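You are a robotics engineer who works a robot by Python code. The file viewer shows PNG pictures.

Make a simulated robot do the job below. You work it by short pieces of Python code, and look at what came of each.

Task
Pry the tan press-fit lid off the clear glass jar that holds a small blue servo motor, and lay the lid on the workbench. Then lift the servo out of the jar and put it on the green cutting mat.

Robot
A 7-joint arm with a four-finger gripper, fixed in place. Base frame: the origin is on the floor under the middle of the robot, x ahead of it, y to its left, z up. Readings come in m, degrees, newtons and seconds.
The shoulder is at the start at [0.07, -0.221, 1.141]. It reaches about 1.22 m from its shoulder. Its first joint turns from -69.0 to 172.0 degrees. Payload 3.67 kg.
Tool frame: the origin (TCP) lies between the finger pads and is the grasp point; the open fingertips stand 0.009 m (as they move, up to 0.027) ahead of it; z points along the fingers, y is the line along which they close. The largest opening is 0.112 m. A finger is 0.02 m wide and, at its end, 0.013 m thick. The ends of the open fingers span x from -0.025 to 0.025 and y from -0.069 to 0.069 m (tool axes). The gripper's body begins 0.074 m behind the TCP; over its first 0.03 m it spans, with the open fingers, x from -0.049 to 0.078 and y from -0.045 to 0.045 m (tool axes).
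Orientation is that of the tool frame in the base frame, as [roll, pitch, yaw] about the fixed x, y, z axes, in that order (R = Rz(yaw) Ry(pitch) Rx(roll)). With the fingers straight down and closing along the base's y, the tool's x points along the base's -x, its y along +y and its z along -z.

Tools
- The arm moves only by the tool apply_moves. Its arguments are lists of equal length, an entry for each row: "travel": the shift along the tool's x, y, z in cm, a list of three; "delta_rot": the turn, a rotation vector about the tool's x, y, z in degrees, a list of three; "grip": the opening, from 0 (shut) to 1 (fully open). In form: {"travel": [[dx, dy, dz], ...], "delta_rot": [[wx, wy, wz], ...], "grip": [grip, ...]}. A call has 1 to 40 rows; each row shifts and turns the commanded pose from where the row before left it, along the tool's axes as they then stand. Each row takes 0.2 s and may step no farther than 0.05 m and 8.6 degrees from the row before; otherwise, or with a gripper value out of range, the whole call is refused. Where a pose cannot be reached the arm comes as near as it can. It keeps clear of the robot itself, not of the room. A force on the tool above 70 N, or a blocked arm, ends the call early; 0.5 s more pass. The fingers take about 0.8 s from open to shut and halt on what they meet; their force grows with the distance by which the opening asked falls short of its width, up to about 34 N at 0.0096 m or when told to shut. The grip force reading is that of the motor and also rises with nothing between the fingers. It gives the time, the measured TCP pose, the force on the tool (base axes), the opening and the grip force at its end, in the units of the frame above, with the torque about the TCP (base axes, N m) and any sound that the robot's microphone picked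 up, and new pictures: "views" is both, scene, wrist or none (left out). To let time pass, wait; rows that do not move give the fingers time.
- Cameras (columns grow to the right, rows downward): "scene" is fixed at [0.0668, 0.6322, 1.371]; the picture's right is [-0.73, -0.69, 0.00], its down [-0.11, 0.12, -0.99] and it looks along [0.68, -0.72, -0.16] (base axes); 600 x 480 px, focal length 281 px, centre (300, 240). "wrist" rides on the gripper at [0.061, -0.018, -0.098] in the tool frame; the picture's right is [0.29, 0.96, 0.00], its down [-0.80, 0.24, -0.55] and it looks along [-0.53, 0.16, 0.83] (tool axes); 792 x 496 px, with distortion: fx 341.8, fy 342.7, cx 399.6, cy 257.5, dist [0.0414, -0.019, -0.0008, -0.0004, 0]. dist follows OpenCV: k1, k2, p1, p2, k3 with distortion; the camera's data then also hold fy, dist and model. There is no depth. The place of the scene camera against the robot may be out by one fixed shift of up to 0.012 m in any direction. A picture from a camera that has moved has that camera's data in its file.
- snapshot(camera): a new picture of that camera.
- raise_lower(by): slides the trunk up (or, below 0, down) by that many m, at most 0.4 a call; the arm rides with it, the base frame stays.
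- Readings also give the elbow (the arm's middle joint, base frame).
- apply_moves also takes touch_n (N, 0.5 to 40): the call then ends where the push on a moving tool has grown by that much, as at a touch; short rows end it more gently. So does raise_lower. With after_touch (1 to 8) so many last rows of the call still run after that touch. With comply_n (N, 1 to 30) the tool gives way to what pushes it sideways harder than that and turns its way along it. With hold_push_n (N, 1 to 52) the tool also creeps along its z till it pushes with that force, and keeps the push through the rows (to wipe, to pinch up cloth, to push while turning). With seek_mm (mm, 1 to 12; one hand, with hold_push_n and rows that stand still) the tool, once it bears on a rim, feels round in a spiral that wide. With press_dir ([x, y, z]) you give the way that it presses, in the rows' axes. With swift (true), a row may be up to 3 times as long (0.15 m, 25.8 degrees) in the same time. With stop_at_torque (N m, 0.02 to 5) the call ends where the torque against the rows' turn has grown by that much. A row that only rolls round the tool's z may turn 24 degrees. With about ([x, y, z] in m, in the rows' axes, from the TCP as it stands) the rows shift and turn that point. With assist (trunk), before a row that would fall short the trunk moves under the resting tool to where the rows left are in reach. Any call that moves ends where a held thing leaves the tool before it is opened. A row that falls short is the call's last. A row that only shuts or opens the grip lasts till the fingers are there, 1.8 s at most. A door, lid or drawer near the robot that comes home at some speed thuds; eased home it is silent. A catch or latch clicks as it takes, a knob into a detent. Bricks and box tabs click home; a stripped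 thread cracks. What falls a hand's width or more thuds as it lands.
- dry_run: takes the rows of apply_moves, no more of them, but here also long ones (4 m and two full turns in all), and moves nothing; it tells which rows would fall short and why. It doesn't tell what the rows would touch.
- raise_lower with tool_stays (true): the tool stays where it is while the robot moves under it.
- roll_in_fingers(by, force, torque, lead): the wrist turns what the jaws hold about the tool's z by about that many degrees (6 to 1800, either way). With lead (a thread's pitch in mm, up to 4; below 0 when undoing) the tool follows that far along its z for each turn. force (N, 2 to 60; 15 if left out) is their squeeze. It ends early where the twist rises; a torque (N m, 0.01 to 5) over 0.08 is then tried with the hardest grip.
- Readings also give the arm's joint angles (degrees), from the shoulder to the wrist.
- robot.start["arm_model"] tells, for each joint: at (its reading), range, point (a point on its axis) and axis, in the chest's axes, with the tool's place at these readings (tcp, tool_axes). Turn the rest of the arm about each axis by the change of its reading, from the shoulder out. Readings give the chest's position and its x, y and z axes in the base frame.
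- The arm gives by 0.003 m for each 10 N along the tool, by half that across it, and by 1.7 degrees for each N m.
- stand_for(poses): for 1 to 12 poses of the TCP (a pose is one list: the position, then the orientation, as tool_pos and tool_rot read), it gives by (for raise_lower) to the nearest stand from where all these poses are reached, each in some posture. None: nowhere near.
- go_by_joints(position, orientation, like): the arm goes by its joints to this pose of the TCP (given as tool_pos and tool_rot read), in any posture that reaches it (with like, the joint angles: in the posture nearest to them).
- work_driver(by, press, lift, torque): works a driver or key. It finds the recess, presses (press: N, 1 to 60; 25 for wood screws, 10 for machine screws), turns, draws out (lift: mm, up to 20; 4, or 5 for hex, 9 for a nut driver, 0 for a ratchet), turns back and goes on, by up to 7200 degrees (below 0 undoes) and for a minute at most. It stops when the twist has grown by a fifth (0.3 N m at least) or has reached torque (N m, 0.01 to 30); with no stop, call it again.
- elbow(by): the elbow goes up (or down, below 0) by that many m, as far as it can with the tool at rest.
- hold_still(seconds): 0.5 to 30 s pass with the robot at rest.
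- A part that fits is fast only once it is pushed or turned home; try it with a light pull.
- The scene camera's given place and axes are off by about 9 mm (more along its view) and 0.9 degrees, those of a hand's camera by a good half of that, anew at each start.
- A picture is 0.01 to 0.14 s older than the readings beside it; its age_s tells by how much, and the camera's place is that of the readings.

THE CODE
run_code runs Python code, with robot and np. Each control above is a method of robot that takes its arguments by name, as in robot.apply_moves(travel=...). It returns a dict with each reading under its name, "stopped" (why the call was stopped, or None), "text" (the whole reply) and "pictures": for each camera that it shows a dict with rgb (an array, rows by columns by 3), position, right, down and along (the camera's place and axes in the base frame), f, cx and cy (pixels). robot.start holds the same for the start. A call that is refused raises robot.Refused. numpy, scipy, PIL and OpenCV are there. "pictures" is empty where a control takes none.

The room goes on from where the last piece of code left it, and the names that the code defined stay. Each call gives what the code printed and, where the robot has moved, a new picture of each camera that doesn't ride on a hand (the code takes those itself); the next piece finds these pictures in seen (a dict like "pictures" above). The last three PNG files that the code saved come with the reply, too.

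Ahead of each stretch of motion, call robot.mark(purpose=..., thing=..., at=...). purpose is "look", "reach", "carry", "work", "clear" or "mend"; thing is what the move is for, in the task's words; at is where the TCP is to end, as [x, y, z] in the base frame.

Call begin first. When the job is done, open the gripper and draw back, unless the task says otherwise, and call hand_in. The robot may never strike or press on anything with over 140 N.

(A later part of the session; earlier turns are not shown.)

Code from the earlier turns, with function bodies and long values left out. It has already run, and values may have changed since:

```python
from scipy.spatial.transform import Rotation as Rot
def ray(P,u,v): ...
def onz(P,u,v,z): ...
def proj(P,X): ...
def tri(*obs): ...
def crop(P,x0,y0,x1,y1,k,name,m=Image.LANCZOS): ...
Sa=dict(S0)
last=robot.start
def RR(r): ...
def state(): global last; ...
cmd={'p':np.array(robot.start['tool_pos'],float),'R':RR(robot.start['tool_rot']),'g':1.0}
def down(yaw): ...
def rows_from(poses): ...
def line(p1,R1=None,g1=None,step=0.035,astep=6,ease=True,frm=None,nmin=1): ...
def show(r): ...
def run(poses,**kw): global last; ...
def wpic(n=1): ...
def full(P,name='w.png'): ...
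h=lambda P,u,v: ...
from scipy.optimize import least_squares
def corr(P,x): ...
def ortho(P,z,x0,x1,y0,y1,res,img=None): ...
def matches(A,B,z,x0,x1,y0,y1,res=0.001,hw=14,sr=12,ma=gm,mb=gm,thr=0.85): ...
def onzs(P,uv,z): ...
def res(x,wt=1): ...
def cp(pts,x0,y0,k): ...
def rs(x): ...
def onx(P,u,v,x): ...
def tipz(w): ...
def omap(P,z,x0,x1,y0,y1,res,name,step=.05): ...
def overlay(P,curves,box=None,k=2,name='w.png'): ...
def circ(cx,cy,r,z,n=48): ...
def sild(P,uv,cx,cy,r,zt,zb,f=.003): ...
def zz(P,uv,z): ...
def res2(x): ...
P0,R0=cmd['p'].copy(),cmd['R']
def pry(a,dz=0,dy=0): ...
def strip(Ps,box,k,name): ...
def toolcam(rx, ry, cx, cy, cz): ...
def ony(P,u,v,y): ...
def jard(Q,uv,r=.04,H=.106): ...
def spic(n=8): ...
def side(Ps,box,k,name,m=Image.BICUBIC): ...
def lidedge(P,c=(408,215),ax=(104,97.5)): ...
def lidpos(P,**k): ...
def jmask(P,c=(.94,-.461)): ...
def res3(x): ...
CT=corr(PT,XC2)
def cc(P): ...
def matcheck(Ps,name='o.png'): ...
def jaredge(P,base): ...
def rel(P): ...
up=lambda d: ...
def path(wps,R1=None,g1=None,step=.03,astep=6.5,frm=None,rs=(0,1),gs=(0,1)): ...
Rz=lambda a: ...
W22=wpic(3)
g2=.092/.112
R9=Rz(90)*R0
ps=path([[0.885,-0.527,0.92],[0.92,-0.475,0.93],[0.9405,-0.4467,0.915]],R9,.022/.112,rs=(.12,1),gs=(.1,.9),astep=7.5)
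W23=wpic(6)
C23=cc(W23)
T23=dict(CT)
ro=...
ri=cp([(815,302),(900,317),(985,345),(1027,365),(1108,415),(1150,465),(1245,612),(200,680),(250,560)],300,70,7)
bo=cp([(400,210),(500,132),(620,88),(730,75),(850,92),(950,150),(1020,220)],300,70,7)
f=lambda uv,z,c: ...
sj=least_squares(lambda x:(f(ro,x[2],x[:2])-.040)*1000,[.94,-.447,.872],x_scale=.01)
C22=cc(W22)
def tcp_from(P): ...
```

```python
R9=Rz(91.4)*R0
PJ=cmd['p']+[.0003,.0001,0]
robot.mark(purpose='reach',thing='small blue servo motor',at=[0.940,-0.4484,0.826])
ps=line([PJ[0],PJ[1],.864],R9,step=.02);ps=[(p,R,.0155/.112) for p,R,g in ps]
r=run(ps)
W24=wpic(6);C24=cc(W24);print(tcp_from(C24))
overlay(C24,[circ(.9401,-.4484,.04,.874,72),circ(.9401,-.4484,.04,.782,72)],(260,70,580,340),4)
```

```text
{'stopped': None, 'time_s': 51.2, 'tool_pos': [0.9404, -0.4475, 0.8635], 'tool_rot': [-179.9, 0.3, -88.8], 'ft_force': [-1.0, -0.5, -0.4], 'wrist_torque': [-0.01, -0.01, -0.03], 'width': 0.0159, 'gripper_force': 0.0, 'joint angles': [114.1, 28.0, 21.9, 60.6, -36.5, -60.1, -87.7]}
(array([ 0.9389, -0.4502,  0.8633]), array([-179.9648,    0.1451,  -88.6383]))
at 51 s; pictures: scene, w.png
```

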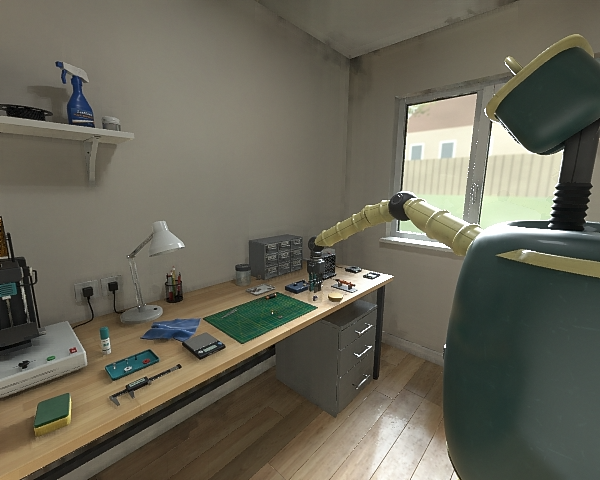

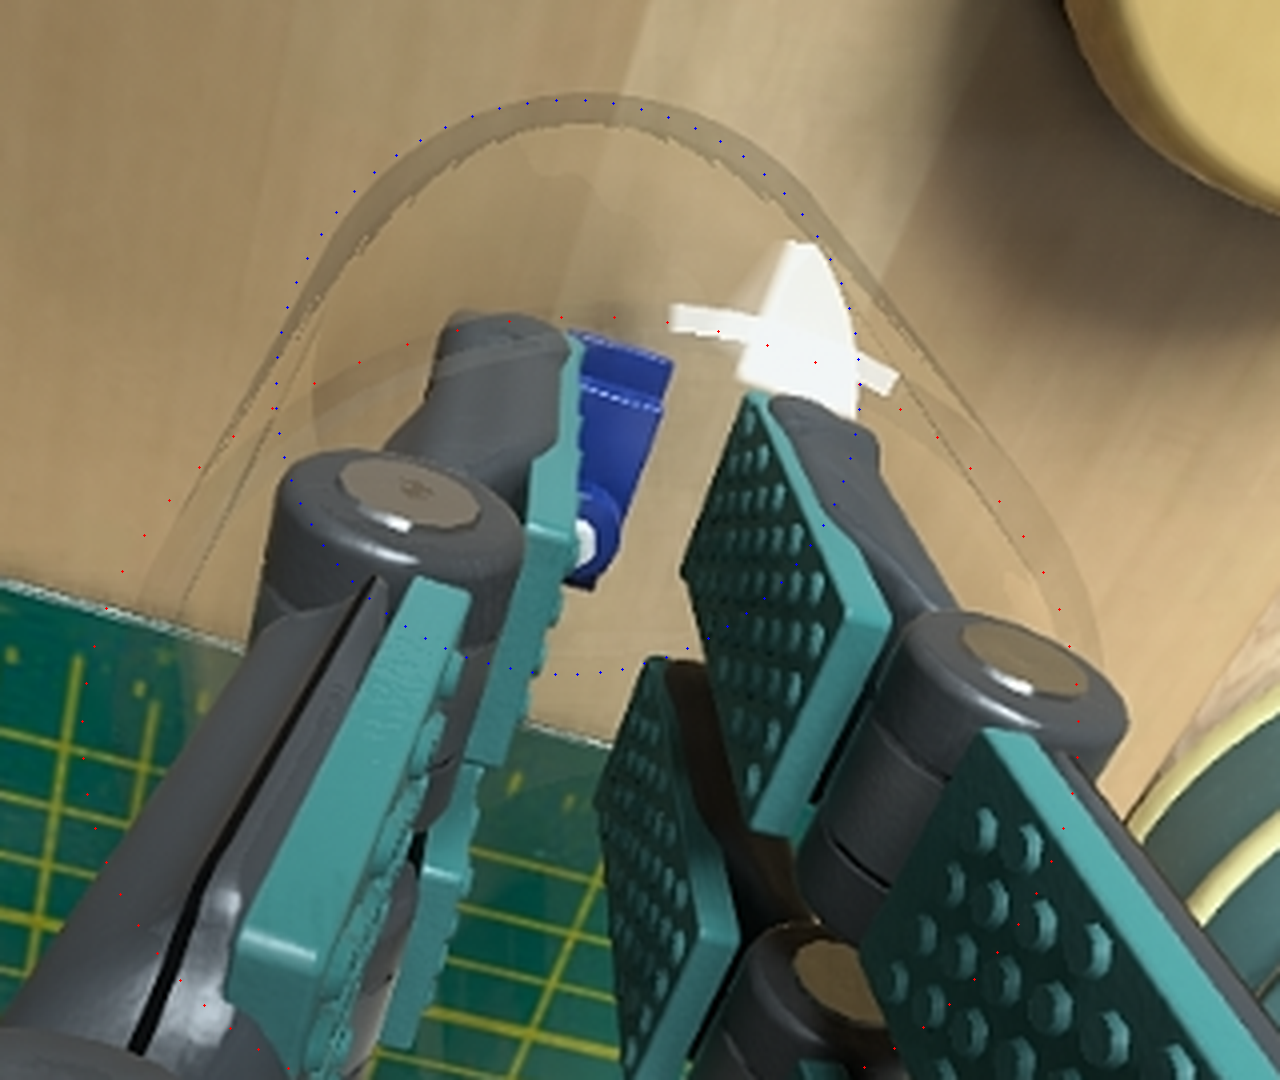

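```python
ro=cp([(140,592),(175,520),(205,478),(330,368),(420,333),(672,304),(755,316),(860,352),(900,372),(980,435),(1050,520),(1085,590),(1100,650)],260,70,4)
ri=cp([(672,329),(750,341),(860,377),(888,393),(182,605),(182,660),(192,720)],260,70,4)
ft=lambda uv,z,c:np.linalg.norm(onzs(CT,uv,z)[:,:2]-c,axis=1)
sj=least_squares(lambda x:(ft(ro,x[2],x[:2])-.040)*1000,[0,0,-.01],x_scale=.01);print(sj.x,sj.fun.round(1));print(ft(ri,sj.x[2],sj.x[:2]))
bo=cp([(350,205),(420,140),(500,103),(585,91),(680,105),(760,148),(815,205)],260,70,4)
for z in (.081,.083):
    sb=least_squares(lambda x:(ft(bo,z,x[:2])-.040)*1000,[0,0],x_scale=.01);print(z,sb.x,sb.fun.round(1))
print(onzs(CT,cp([(570,330),(675,362),(594,590)],260,70,4),.0625),onzs(CT,cp([(663,410)],260,70,4),.059))
for x in (.025,.0255,.026): print(x,[onx(CT,*p,x) for p in cp([(412,491),(1024,657)],260,70,4)])
```

```text
[-0.0004  0.0005 -0.0095] [-0.2 -0.   0.   0.4  0.  -0.2 -0.1 -0.   0.1 -0.1 -0.1  0.1  0.1]
[0.0382 0.0383 0.0385 0.0385 0.0367 0.0353 0.0338]
0.081 [-0.0001  0.0002] [-0.  -0.  -0.  -0.   0.2  0.1 -0.2]
0.083 [-0.0003  0.0003] [ 0.1  0.  -0.1 -0.1  0.1  0.1 -0.1]
[[ 0.0156 -0.0063  0.0625]
 [ 0.0155  0.007   0.0625]
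 [-0.0163  0.0065  0.0625]] [[0.0106 0.0069 0.059 ]]
0.025 [array([ 0.025 , -0.0209, -0.019 ]), array([ 0.025 ,  0.0225, -0.0192])]
0.0255 [array([ 0.0255, -0.0209, -0.0201]), array([ 0.0255,  0.0219, -0.0204])]
0.026 [array([ 0.026 , -0.0209, -0.0213]), array([ 0.026 ,  0.0213, -0.0216])]
at 51 s; pictures: none, as the robot has not moved
```

```python
PA=cmd['p']+R9.apply([-.0003,.0003,0]);g=cmd['g']
ps=[(PA-[0,0,d],R9,g) for d in np.arange(.003,.0391,.003)]
r=run(ps,touch_n=3)
W25=wpic(6);crop(W25,240,70,620,380,4,'c.png')
```

```text
{'stopped': None, 'time_s': 54.1, 'tool_pos': [0.9409, -0.4452, 0.8224], 'tool_rot': [-179.9, 0.3, -88.8], 'ft_force': [-0.1, -1.1, -0.7], 'wrist_torque': [0.02, -0.03, -0.01], 'width': 0.0159, 'gripper_force': 0.1, 'joint angles': [111.2, 27.6, 21.9, 59.8, -36.2, -57.7, -87.9]}
at 54 s; pictures: scene, c.png
```

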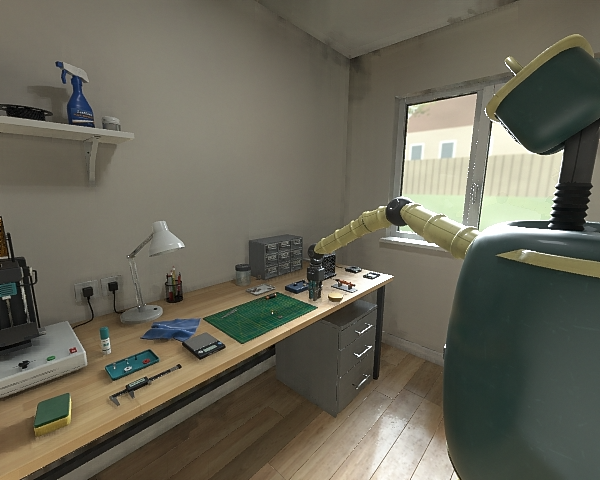

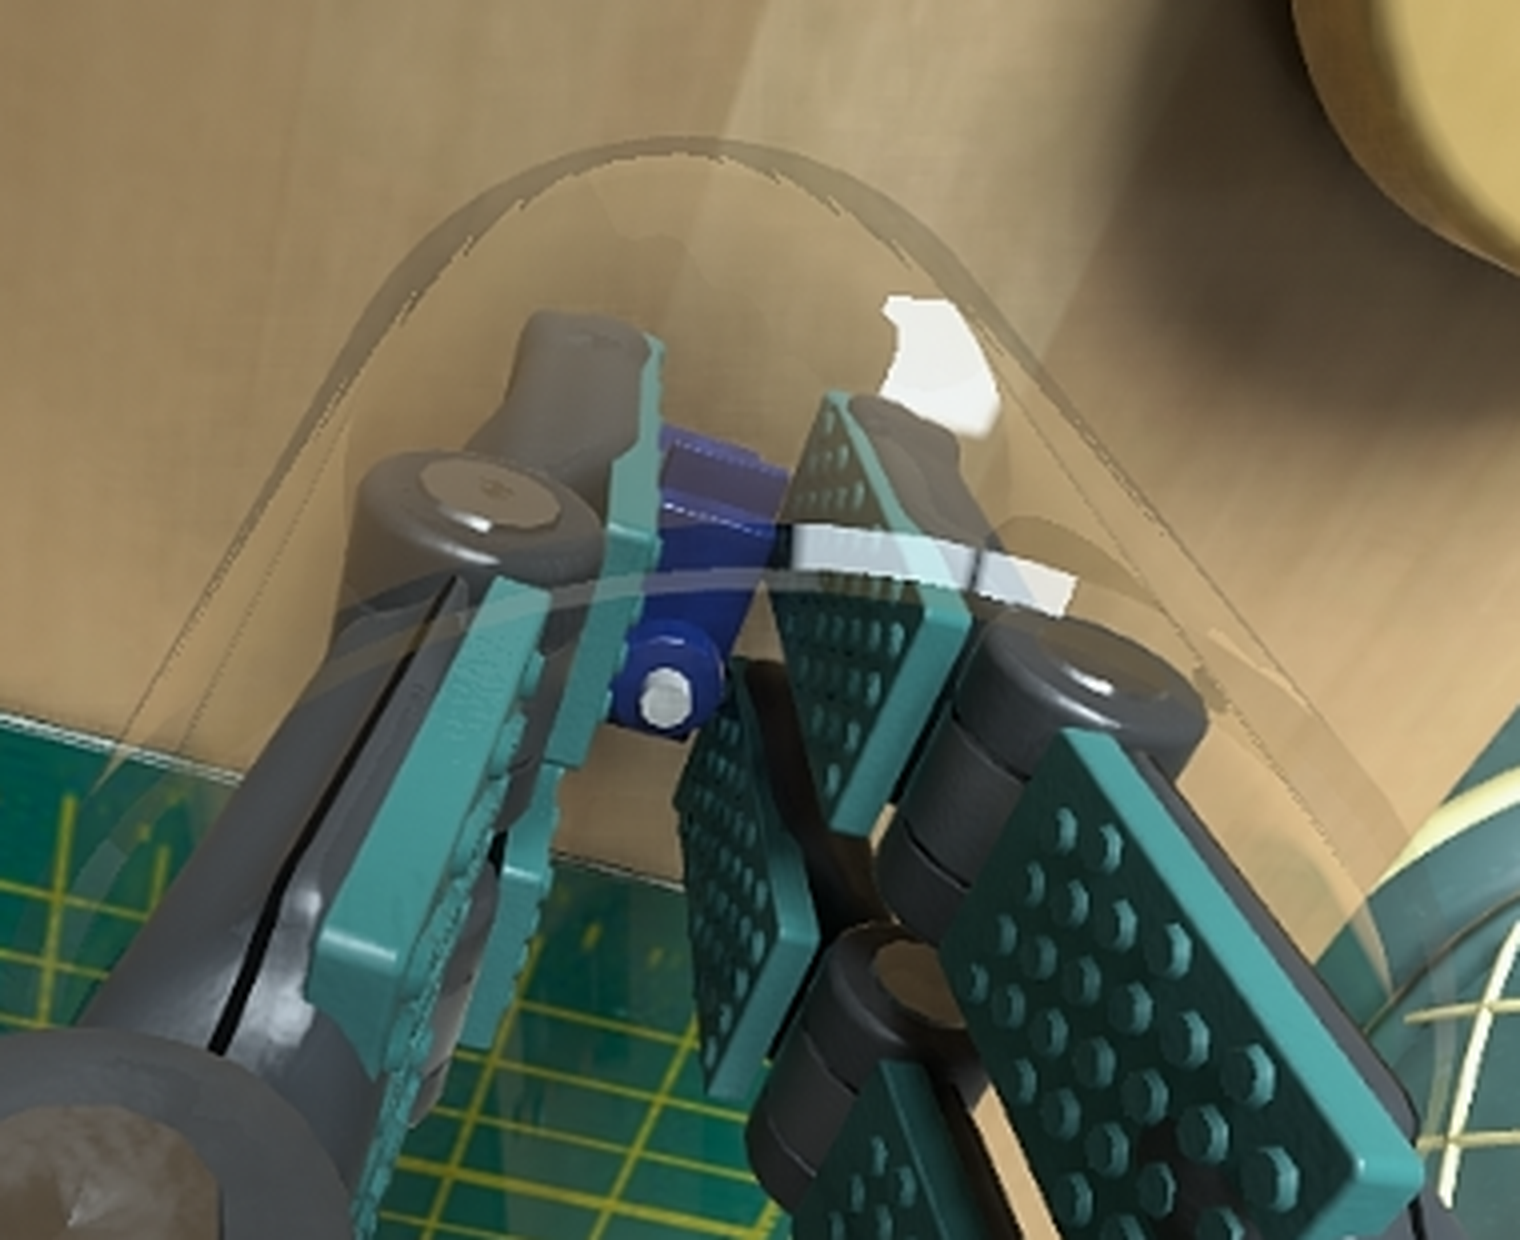

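```python
print([onzs(CT,cp([(772,536),(666,699)],240,70,4),z).round(4).tolist() for z in (.012,.019,.022)])
PG=cmd['p'].copy();G=.007/.112
robot.mark(purpose='carry',thing='small blue servo motor',at=(PG+[0,0,.11]).tolist())
r=run([(PG,R9,G),(PG,R9,G)])
if r['width']>.009:
    r=run([(PG+[0,0,d],R9,G) for d in (.002,.006,.011,.016)],touch_n=2)
W26=wpic(4);crop(W26,240,70,620,380,3,'c.png')
```

```text
[[[0.0148, 0.0047, 0.012], [-0.0042, 0.0005, 0.012]], [[0.012, 0.0064, 0.019], [-0.0082, 0.0019, 0.019]], [[0.0108, 0.0071, 0.022], [-0.0099, 0.0025, 0.022]]]
{'stopped': None, 'time_s': 55.8, 'tool_pos': [0.9407, -0.4462, 0.8232], 'tool_rot': [179.8, 0.2, -88.7], 'ft_force': [-0.5, 0.0, 2.7], 'wrist_torque': [0.0, -0.01, -0.02], 'width': 0.012, 'gripper_force': 16.0, 'joint angles': [111.1, 27.5, 21.9, 59.6, -36.1, -58.1, -87.9]}
{'stopped': None, 'time_s': 57.0, 'tool_pos': [0.9407, -0.4469, 0.8402], 'tool_rot': [179.8, 0.2, -88.7], 'ft_force': [-0.5, -0.2, 0.3], 'wrist_torque': [0.0, 0.02, -0.02], 'width': 0.012, 'gripper_force': 16.7, 'joint angles': [112.4, 27.6, 21.7, 60.0, -36.0, -58.9, -87.9]}
at 57 s; pictures: scene, c.png
```

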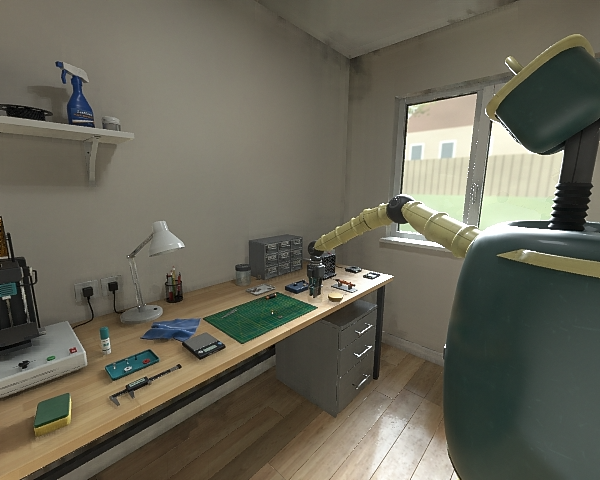

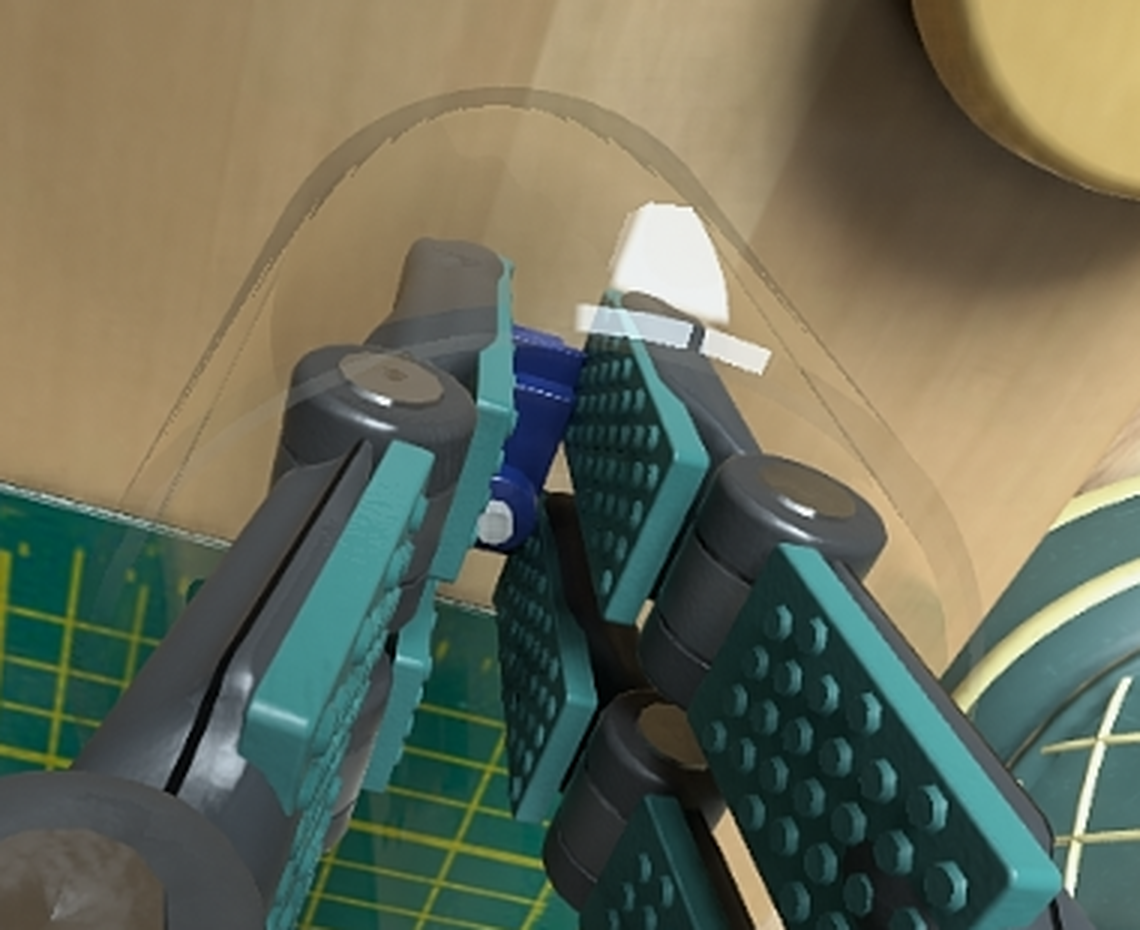

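```python
MP=np.array([0.96,-0.295,0.824])
robot.mark(purpose='carry',thing='small blue servo motor',at=MP.tolist())
ps=path([[PG[0],PG[1],.88],[PG[0],PG[1],.922],[0.945,-0.415,.943],[0.953,-0.35,.938],[MP[0],MP[1],.88],MP+[0,0,.007]],step=.028)
r=run(ps)
if not r['stopped']:
    r=run(line(MP-[0,0,.005],step=.003,ease=False),touch_n=2.0)
W27=wpic(4);full(W27)
```

```text
{'stopped': None, 'time_s': 60.5, 'tool_pos': [0.9595, -0.2958, 0.8304], 'tool_rot': [179.8, 0.2, -88.8], 'ft_force': [-0.5, -0.1, 0.2], 'wrist_torque': [0.0, -0.02, 0.01], 'width': 0.012, 'gripper_force': 17.1, 'joint angles': [111.1, 18.2, 24.0, 61.4, -34.8, -57.2, -78.3]}
{'stopped': "stopped in row 5: the force on the tool changed by as much as was asked; the commanded pose now lies on the row's line, as far along as the tool got", 'time_s': 62.0, 'tool_pos': [0.9596, -0.2952, 0.8236], 'tool_rot': [179.8, 0.2, -88.7], 'ft_force': [0.0, -0.6, 1.3], 'wrist_torque': [-0.02, 0.02, -0.03], 'width': 0.012, 'gripper_force': 16.4, 'joint angles': [110.5, 18.1, 23.9, 61.1, -34.8, -56.8, -78.4]}
at 62 s; pictures: scene, w.png
```

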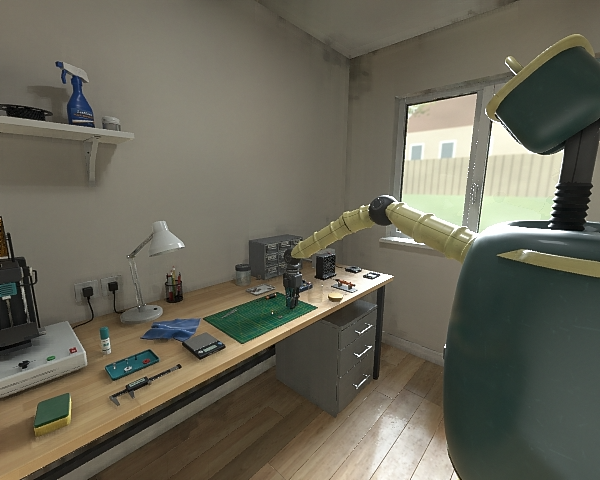

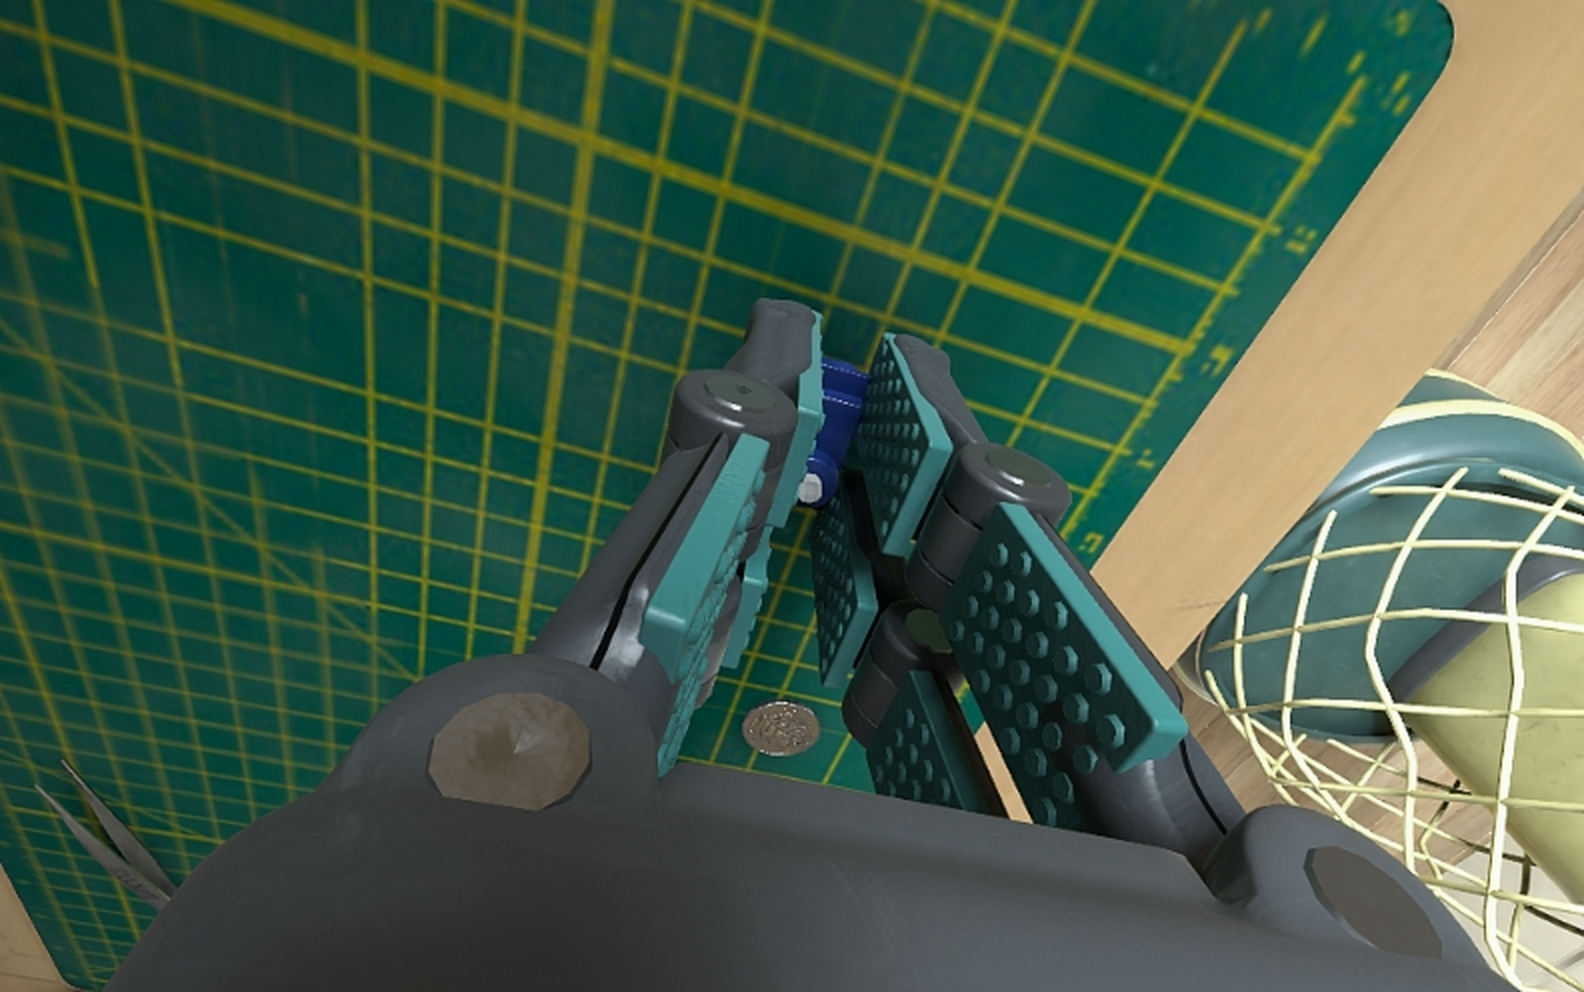

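```python
E=np.array([0.93,-0.32,1.02])
robot.mark(purpose='clear',thing='small blue servo motor',at=E.tolist())
p,R=cmd['p'],cmd['R'];g2=.03/.112
r=run([(p,R,g2)]+path([p+[0,0,.05],E],None,1.0,frm=(p,R,g2),step=.035))
W28=wpic(4);full(W28);Sf=spic(5)
strip([Sa,Sf],(190,255,400,350),6,'s.png')
```

```text
{'stopped': None, 'time_s': 64.5, 'tool_pos': [0.9283, -0.3205, 1.0208], 'tool_rot': [-180.0, -0.1, -88.6], 'ft_force': [0.7, 0.2, 0.4], 'wrist_torque': [-0.02, 0.01, 0.0], 'width': 0.1121, 'gripper_force': 0.0, 'joint angles': [126.5, 21.7, 23.5, 68.0, -34.9, -66.8, -78.3]}
at 65 s; pictures: scene, w.png, s.png
```

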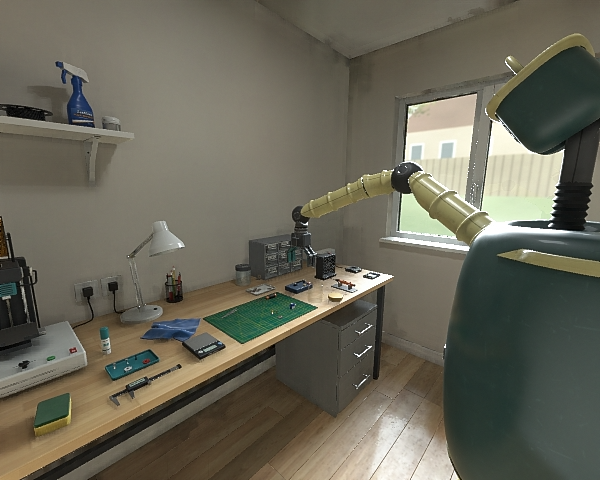

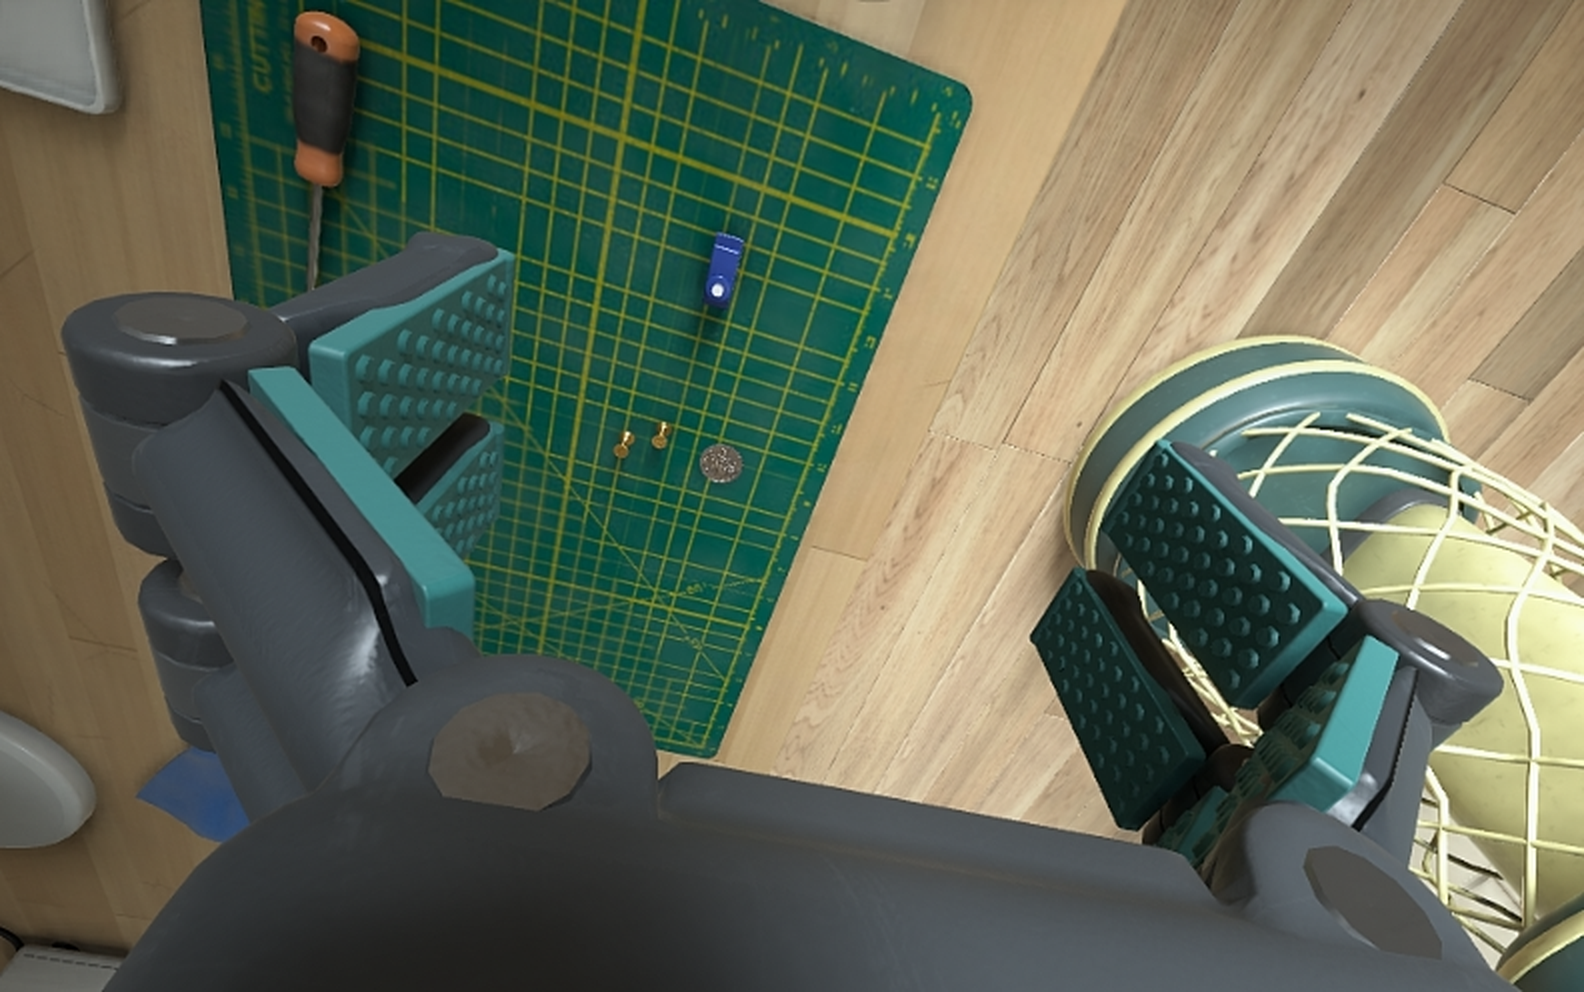

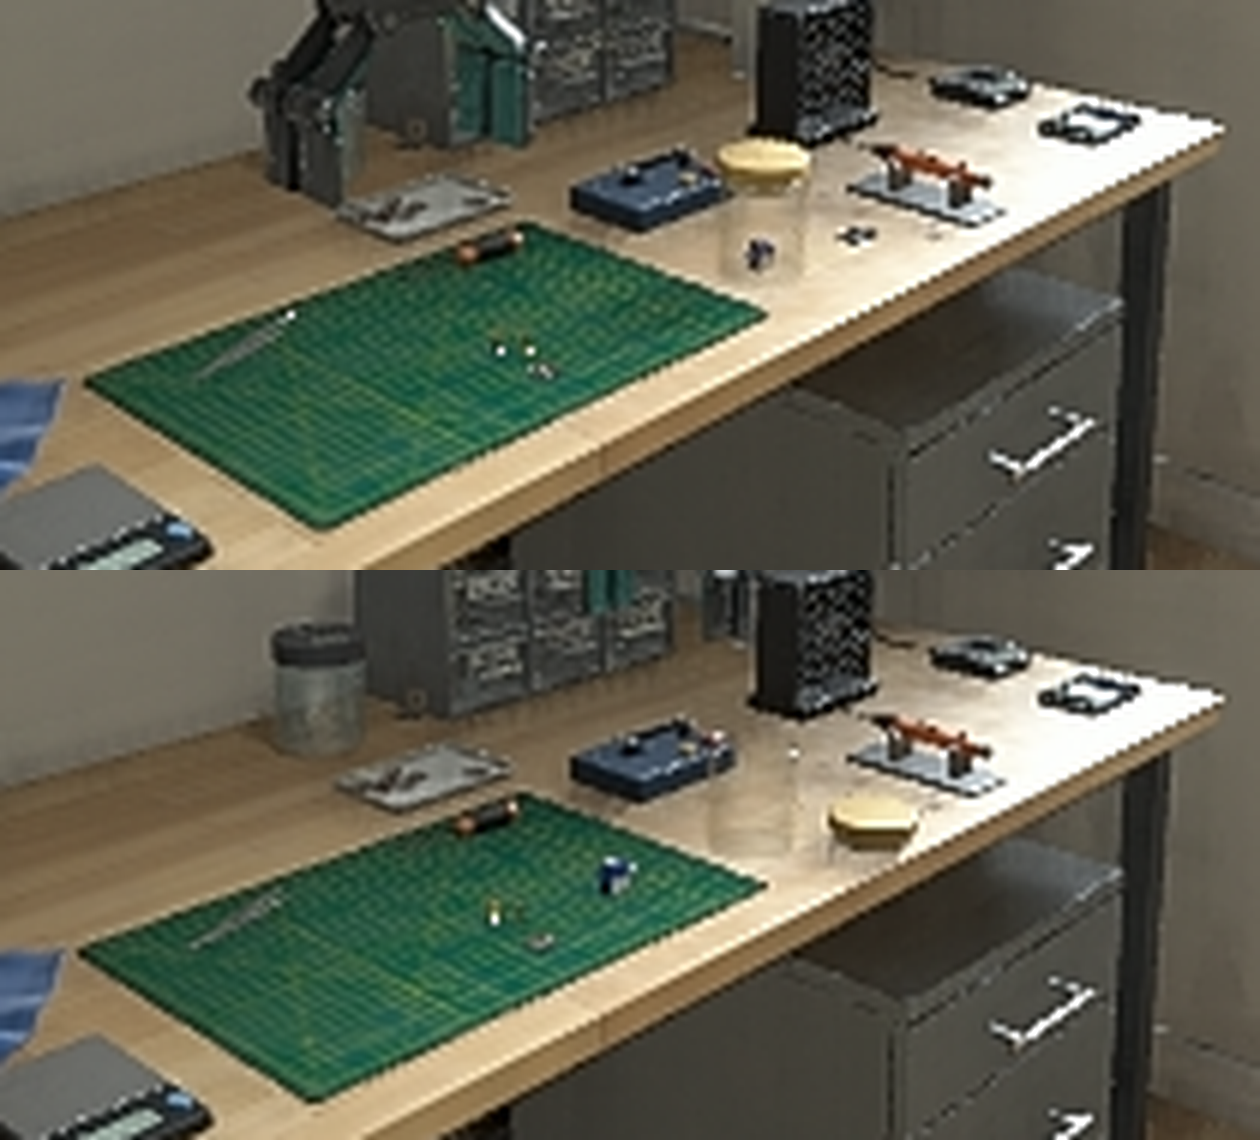

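Request:
hand_in()

```text
Handed in.
```

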